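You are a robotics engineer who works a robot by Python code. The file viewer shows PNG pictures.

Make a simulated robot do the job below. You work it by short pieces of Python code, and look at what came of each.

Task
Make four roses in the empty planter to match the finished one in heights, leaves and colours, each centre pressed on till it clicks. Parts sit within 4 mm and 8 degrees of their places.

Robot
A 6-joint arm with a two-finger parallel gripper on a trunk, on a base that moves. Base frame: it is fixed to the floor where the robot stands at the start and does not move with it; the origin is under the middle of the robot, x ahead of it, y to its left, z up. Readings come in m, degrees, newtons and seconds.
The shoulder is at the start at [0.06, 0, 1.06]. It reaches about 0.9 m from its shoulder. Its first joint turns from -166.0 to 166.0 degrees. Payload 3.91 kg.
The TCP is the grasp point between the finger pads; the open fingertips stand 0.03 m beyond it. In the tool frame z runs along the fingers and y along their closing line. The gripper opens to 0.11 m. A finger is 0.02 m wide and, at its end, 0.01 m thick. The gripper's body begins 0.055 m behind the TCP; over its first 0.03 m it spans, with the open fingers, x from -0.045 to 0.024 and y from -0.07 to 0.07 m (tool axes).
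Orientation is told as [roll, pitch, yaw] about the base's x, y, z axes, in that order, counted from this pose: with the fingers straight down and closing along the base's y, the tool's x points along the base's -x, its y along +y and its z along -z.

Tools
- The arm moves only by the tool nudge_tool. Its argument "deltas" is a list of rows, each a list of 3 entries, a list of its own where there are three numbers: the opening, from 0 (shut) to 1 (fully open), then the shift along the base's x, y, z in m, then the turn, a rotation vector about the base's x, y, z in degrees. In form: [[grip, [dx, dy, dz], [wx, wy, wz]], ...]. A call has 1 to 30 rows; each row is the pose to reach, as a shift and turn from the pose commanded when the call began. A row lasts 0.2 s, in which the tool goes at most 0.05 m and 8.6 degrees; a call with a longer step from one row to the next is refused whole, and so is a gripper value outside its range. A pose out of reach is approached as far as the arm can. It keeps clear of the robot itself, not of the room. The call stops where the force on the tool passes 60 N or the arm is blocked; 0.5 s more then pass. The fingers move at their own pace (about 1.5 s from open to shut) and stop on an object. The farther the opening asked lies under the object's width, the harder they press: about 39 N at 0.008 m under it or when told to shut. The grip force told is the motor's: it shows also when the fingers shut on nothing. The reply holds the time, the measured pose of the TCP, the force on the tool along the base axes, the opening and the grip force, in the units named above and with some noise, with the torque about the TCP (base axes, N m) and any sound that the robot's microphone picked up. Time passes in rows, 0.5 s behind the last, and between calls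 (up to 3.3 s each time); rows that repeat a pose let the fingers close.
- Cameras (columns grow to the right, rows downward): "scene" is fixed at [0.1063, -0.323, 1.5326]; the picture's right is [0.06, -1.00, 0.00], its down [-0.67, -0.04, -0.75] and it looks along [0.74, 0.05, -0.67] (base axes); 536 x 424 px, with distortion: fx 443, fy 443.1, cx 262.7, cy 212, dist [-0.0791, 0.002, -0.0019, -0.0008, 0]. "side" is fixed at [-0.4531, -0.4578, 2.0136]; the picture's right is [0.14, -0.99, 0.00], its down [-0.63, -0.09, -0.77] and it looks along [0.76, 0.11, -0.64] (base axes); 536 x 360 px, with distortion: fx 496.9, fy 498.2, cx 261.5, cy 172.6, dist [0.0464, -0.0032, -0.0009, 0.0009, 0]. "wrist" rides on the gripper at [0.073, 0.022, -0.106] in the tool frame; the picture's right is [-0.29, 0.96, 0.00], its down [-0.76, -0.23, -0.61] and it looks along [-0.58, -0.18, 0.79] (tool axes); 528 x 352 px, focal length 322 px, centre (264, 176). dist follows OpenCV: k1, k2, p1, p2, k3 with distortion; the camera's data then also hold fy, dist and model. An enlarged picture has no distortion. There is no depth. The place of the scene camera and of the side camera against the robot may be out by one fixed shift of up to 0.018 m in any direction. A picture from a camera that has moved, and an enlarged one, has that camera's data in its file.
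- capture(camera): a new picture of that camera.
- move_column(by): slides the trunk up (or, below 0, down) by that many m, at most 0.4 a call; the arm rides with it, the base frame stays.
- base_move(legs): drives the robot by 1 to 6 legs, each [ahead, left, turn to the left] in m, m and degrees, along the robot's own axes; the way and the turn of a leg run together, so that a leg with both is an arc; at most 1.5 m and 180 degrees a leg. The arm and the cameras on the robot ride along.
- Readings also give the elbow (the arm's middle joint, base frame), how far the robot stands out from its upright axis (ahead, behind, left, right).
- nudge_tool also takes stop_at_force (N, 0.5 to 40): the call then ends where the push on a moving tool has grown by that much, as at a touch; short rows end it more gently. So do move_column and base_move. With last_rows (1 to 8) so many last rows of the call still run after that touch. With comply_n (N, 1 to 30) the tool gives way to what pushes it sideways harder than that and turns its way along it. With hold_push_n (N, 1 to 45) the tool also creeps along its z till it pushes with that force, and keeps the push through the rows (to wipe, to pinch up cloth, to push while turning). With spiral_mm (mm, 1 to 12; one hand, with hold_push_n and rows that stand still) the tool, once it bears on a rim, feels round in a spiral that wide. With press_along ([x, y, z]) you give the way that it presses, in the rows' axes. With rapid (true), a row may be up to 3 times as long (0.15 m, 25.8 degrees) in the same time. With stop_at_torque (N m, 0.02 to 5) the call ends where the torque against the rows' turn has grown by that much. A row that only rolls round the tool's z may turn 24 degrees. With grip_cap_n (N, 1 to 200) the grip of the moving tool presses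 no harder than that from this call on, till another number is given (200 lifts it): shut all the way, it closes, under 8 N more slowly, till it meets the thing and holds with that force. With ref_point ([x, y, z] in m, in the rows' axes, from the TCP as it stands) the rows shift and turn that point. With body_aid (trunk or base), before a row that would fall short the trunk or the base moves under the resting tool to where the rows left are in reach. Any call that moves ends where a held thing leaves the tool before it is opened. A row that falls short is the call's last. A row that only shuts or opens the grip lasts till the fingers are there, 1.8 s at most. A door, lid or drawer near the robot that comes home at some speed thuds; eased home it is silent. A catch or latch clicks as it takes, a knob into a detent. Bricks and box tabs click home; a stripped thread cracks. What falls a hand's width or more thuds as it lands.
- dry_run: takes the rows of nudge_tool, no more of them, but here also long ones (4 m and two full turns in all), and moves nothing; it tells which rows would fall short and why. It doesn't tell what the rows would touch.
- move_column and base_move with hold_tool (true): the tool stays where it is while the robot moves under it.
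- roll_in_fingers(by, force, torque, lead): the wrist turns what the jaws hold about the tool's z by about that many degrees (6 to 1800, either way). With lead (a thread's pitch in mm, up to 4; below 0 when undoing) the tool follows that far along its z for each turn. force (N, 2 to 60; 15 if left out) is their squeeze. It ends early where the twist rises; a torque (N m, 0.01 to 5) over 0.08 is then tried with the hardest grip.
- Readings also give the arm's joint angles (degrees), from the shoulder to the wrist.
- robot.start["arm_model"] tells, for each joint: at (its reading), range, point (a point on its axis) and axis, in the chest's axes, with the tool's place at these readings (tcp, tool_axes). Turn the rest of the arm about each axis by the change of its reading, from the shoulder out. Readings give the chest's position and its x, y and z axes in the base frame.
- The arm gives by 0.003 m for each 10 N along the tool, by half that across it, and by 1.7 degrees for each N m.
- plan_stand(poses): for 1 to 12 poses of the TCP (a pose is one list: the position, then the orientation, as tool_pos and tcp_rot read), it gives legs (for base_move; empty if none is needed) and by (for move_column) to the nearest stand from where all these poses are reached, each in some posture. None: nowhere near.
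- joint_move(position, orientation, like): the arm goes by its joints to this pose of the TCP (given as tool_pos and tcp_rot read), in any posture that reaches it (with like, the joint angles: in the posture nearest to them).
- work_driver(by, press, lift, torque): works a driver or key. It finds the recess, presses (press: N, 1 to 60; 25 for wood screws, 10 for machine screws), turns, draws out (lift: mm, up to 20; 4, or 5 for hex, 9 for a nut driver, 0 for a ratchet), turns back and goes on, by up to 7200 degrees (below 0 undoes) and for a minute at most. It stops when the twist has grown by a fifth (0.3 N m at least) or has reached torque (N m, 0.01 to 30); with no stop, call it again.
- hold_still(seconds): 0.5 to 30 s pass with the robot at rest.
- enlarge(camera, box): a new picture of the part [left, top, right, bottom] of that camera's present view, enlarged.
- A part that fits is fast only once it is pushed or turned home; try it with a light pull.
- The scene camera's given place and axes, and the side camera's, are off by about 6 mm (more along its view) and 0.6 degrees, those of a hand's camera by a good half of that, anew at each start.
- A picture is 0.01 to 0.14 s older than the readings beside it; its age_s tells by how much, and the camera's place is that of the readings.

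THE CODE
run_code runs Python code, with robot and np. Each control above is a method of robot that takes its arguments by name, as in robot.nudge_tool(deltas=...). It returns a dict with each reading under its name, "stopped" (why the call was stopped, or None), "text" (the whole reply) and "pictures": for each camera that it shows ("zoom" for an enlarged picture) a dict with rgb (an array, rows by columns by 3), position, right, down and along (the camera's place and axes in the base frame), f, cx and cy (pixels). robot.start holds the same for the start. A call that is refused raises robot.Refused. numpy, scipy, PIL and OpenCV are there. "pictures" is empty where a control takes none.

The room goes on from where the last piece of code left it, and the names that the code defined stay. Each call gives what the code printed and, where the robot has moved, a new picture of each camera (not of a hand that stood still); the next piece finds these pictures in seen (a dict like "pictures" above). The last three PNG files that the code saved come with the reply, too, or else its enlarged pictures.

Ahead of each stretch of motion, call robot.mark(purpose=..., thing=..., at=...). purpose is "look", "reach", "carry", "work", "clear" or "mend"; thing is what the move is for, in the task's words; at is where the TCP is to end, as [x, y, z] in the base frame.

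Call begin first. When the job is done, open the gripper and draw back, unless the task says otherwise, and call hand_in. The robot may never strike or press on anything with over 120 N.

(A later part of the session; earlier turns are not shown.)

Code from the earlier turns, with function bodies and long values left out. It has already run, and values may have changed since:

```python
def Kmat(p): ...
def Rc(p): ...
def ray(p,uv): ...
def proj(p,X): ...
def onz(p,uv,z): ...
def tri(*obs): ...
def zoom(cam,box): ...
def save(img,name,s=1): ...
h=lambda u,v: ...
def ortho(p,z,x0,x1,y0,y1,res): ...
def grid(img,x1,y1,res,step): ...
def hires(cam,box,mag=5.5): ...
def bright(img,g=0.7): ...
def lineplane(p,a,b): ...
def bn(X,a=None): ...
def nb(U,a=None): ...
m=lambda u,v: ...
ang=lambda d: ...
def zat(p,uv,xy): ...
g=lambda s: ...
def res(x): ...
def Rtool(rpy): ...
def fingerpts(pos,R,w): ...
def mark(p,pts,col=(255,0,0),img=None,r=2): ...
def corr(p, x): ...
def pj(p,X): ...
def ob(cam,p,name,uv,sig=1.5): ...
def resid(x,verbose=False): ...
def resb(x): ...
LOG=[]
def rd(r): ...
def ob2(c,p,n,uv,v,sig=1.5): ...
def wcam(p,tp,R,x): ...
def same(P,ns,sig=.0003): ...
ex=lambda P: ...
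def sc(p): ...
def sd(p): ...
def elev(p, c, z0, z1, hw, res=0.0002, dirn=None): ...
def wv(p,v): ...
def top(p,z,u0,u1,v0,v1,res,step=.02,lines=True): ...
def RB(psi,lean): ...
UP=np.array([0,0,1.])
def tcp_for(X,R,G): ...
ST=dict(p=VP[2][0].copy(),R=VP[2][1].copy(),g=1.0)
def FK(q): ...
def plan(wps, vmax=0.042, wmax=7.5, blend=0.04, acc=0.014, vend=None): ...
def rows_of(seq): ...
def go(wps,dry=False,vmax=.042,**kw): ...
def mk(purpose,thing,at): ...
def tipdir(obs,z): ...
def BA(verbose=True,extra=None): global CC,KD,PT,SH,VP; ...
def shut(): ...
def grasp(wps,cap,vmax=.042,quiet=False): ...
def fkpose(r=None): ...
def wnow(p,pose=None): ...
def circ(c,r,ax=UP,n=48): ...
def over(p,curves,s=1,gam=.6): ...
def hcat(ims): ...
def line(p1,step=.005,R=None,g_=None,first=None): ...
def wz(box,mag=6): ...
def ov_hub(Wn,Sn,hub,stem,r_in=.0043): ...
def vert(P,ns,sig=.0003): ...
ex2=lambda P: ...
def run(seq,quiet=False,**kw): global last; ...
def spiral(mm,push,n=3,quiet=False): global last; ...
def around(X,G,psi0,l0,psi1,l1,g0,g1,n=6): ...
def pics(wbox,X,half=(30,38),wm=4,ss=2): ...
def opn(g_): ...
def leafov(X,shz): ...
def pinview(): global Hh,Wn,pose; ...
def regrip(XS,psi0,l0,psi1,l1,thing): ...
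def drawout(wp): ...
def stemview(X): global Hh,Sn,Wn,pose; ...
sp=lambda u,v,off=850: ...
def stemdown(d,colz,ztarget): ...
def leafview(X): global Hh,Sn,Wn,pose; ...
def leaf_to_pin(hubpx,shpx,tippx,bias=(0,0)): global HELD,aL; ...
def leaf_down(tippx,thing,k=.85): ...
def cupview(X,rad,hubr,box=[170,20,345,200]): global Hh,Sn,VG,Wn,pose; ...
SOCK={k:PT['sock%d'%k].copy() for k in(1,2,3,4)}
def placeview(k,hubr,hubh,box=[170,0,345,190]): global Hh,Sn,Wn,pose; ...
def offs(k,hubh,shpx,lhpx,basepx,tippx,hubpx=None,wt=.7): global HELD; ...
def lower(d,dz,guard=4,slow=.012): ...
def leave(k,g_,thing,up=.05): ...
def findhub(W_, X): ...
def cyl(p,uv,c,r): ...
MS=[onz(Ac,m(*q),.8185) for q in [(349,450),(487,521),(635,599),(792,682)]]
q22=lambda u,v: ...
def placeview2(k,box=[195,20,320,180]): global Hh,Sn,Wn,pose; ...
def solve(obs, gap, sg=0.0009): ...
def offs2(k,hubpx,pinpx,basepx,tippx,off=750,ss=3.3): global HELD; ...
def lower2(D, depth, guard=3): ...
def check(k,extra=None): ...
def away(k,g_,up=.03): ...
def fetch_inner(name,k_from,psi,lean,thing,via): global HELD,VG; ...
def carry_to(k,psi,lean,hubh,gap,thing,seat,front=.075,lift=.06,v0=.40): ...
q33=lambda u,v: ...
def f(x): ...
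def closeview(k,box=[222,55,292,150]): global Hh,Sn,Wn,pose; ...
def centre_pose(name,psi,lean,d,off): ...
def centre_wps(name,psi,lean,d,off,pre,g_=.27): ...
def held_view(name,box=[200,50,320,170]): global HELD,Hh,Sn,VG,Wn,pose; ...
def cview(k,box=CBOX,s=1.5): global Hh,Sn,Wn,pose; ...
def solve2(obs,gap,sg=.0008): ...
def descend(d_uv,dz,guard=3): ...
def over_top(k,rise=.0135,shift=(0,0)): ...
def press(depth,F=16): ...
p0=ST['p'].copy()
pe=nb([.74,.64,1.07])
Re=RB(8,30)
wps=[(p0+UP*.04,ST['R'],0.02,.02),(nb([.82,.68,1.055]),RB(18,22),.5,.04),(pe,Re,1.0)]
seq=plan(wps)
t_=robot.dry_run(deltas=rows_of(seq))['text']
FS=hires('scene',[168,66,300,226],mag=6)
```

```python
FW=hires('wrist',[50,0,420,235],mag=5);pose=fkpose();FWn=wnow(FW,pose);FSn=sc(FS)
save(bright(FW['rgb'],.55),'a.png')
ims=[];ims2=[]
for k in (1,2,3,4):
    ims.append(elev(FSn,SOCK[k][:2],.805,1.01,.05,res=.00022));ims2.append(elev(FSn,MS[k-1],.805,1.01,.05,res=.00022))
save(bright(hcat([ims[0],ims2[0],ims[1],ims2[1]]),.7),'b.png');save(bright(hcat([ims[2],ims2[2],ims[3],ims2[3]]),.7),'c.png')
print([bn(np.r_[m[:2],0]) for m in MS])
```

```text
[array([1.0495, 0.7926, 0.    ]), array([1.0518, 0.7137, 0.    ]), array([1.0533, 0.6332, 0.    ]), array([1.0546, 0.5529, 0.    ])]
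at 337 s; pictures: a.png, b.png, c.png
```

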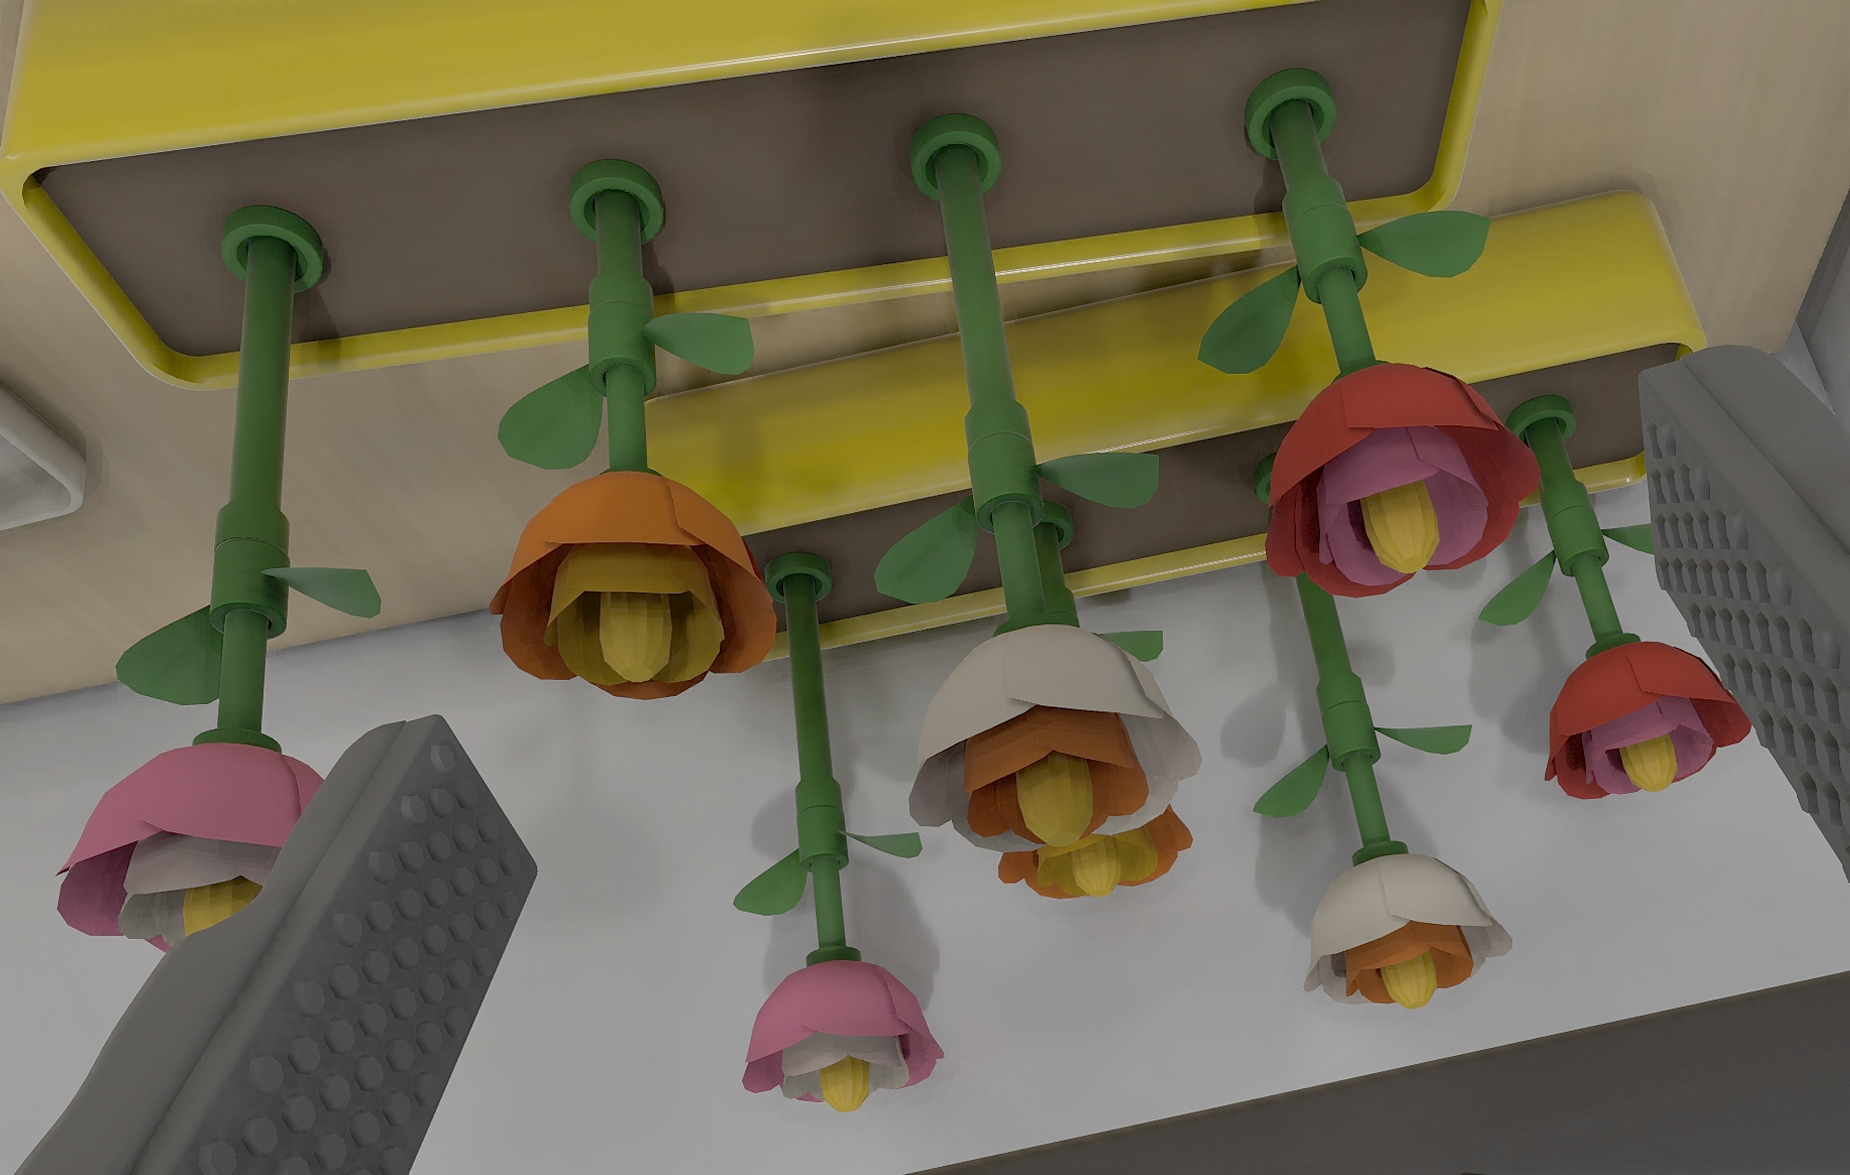

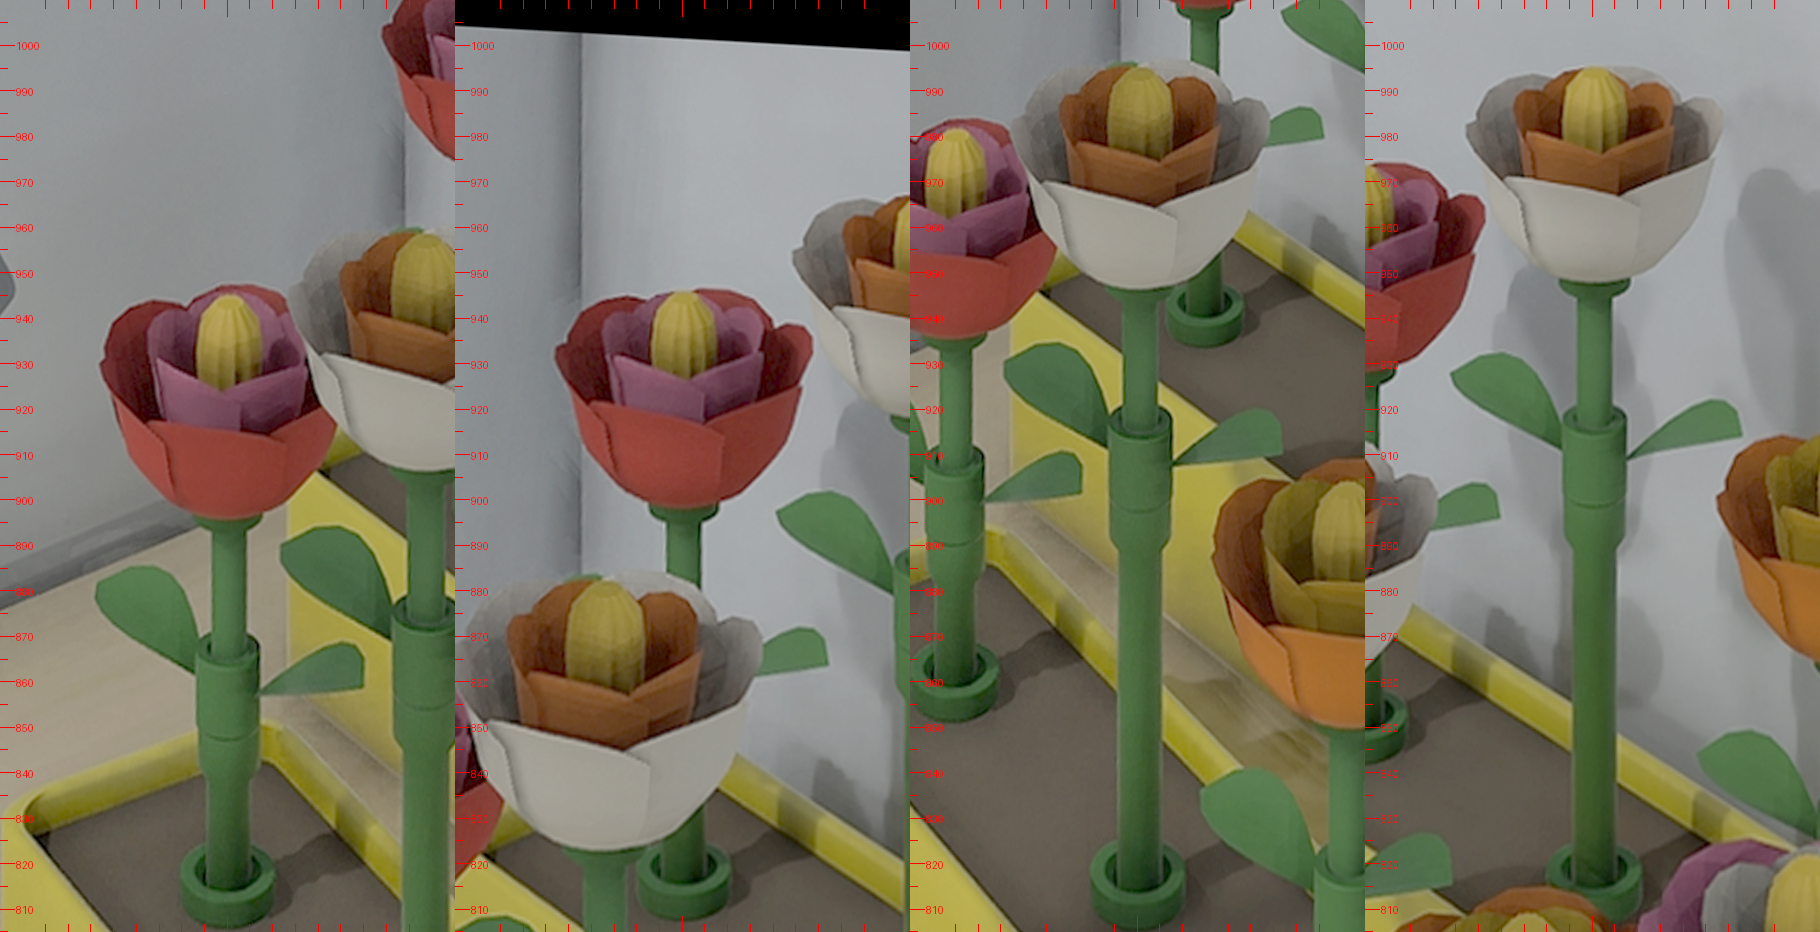

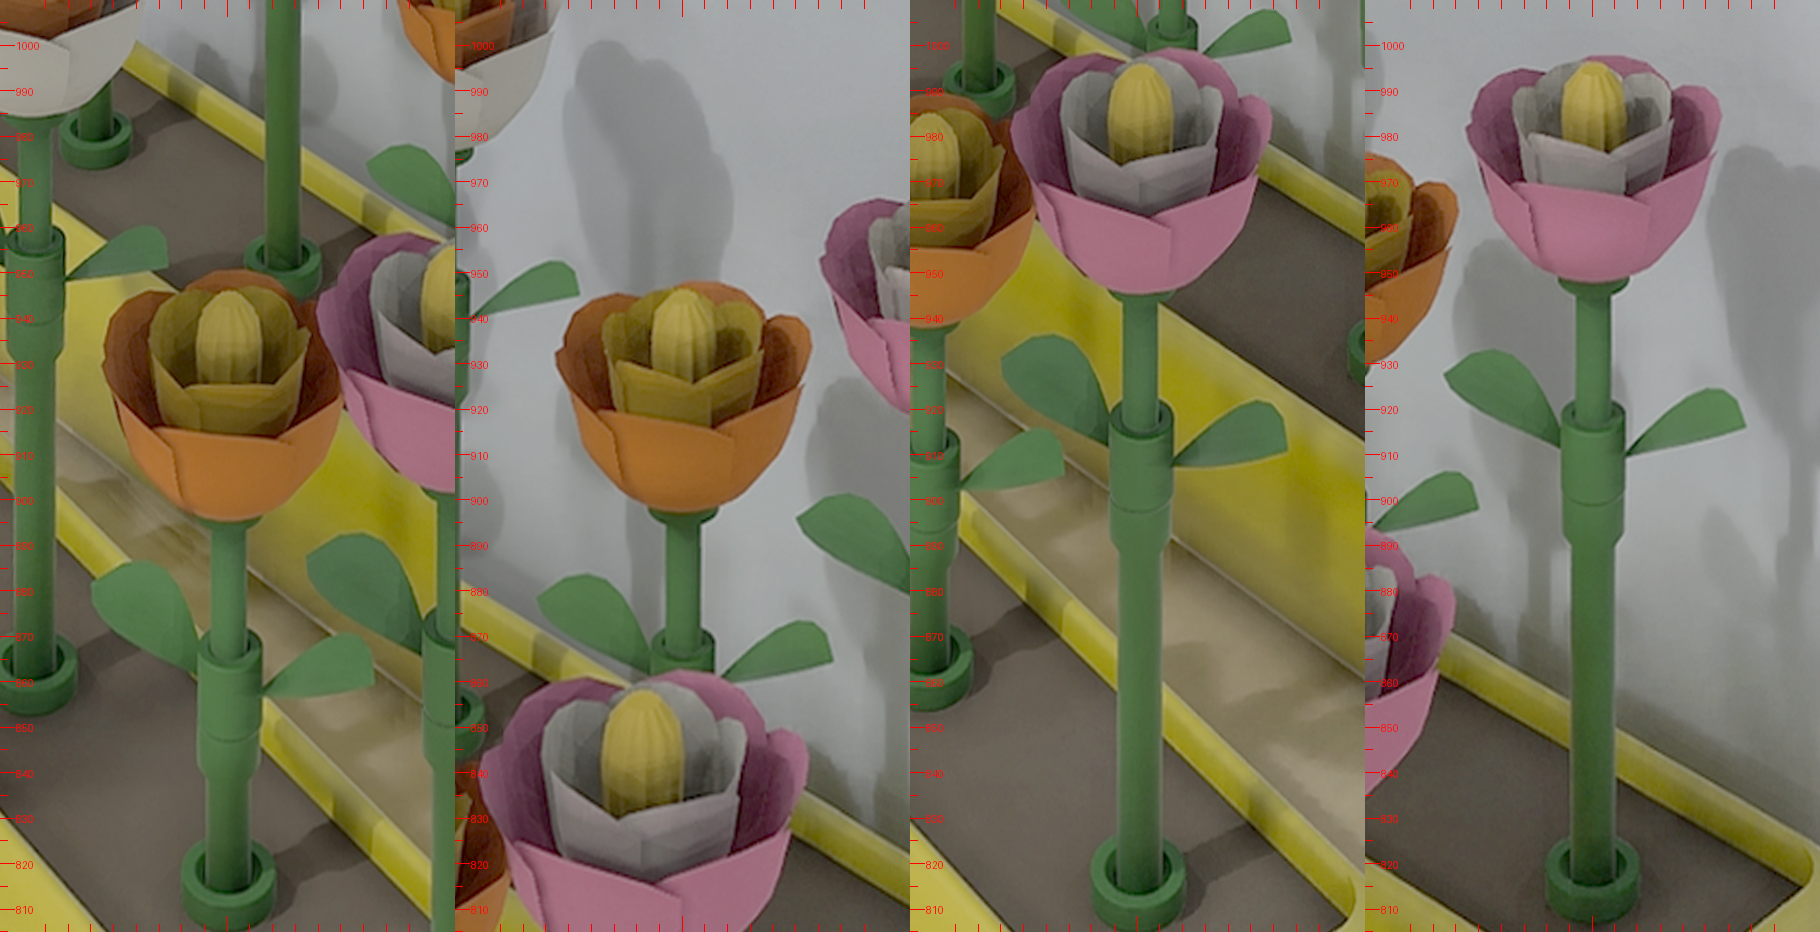

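```python
def ang(a,b,z):
    A,B_=bn(onz(FWn,a,z)),bn(onz(FWn,b,z));d=A-B_;return round(np.degrees(np.arctan2(d[1],d[0])),1),round(np.linalg.norm(d)*1000,1),np.round((A+B_)[:2]/2,4)
row=lambda P:np.degrees(np.arctan2(*(bn(np.r_[P[0][:2],0]-np.r_[P[1][:2],0])[1::-1])))
ro,rm=row([SOCK[1],SOCK[4]]),row([MS[0],MS[3]]);print('rows',ro,rm)
for n_,a,b,z,r0 in [('ours1',(1491,218),(1199,358),.872,ro),('ours2',(1159,455),(875,580),.922,ro),('ours3',(750,319),(498,434),.872,ro),('ours4',(367,571),(116,669),.922,ro),('model2',(1472,725),(1254,810),.922,rm),('model4',(919,833),(734,904),.922,rm)]:
    v=ang(a,b,z);print(n_,v,'to its row',round(v[0]-r0,1))
print([ (L_['t'],[l for l in L_['text'].split('\n') if 'heard' in l]) for L_ in LOG if 'heard' in L_.get('text','')])
```

```text
rows 84.8784971909458 91.2102563808354
ours1 (np.float64(111.4), np.float64(69.1), array([0.9133, 0.7128])) to its row 26.5
ours2 (np.float64(110.0), np.float64(67.5), array([0.904 , 0.6335])) to its row 25.1
ours3 (np.float64(106.2), np.float64(66.2), array([0.8956, 0.555 ])) to its row 21.3
ours4 (np.float64(103.5), np.float64(64.4), array([0.8873, 0.4765])) to its row 18.6
model2 (np.float64(115.4), np.float64(68.7), array([1.0526, 0.7126])) to its row 24.2
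model4 (np.float64(111.6), np.float64(67.2), array([1.0533, 0.5537])) to its row 20.4
[(278.9, ['heard: snap']), (296.1, ['heard: snap']), (313.9, ['heard: snap']), (333.9, ['heard: snap'])]
at 337 s; pictures: none, as the robot has not moved
```

Request:
hand_in()

```text
Handed in.
```

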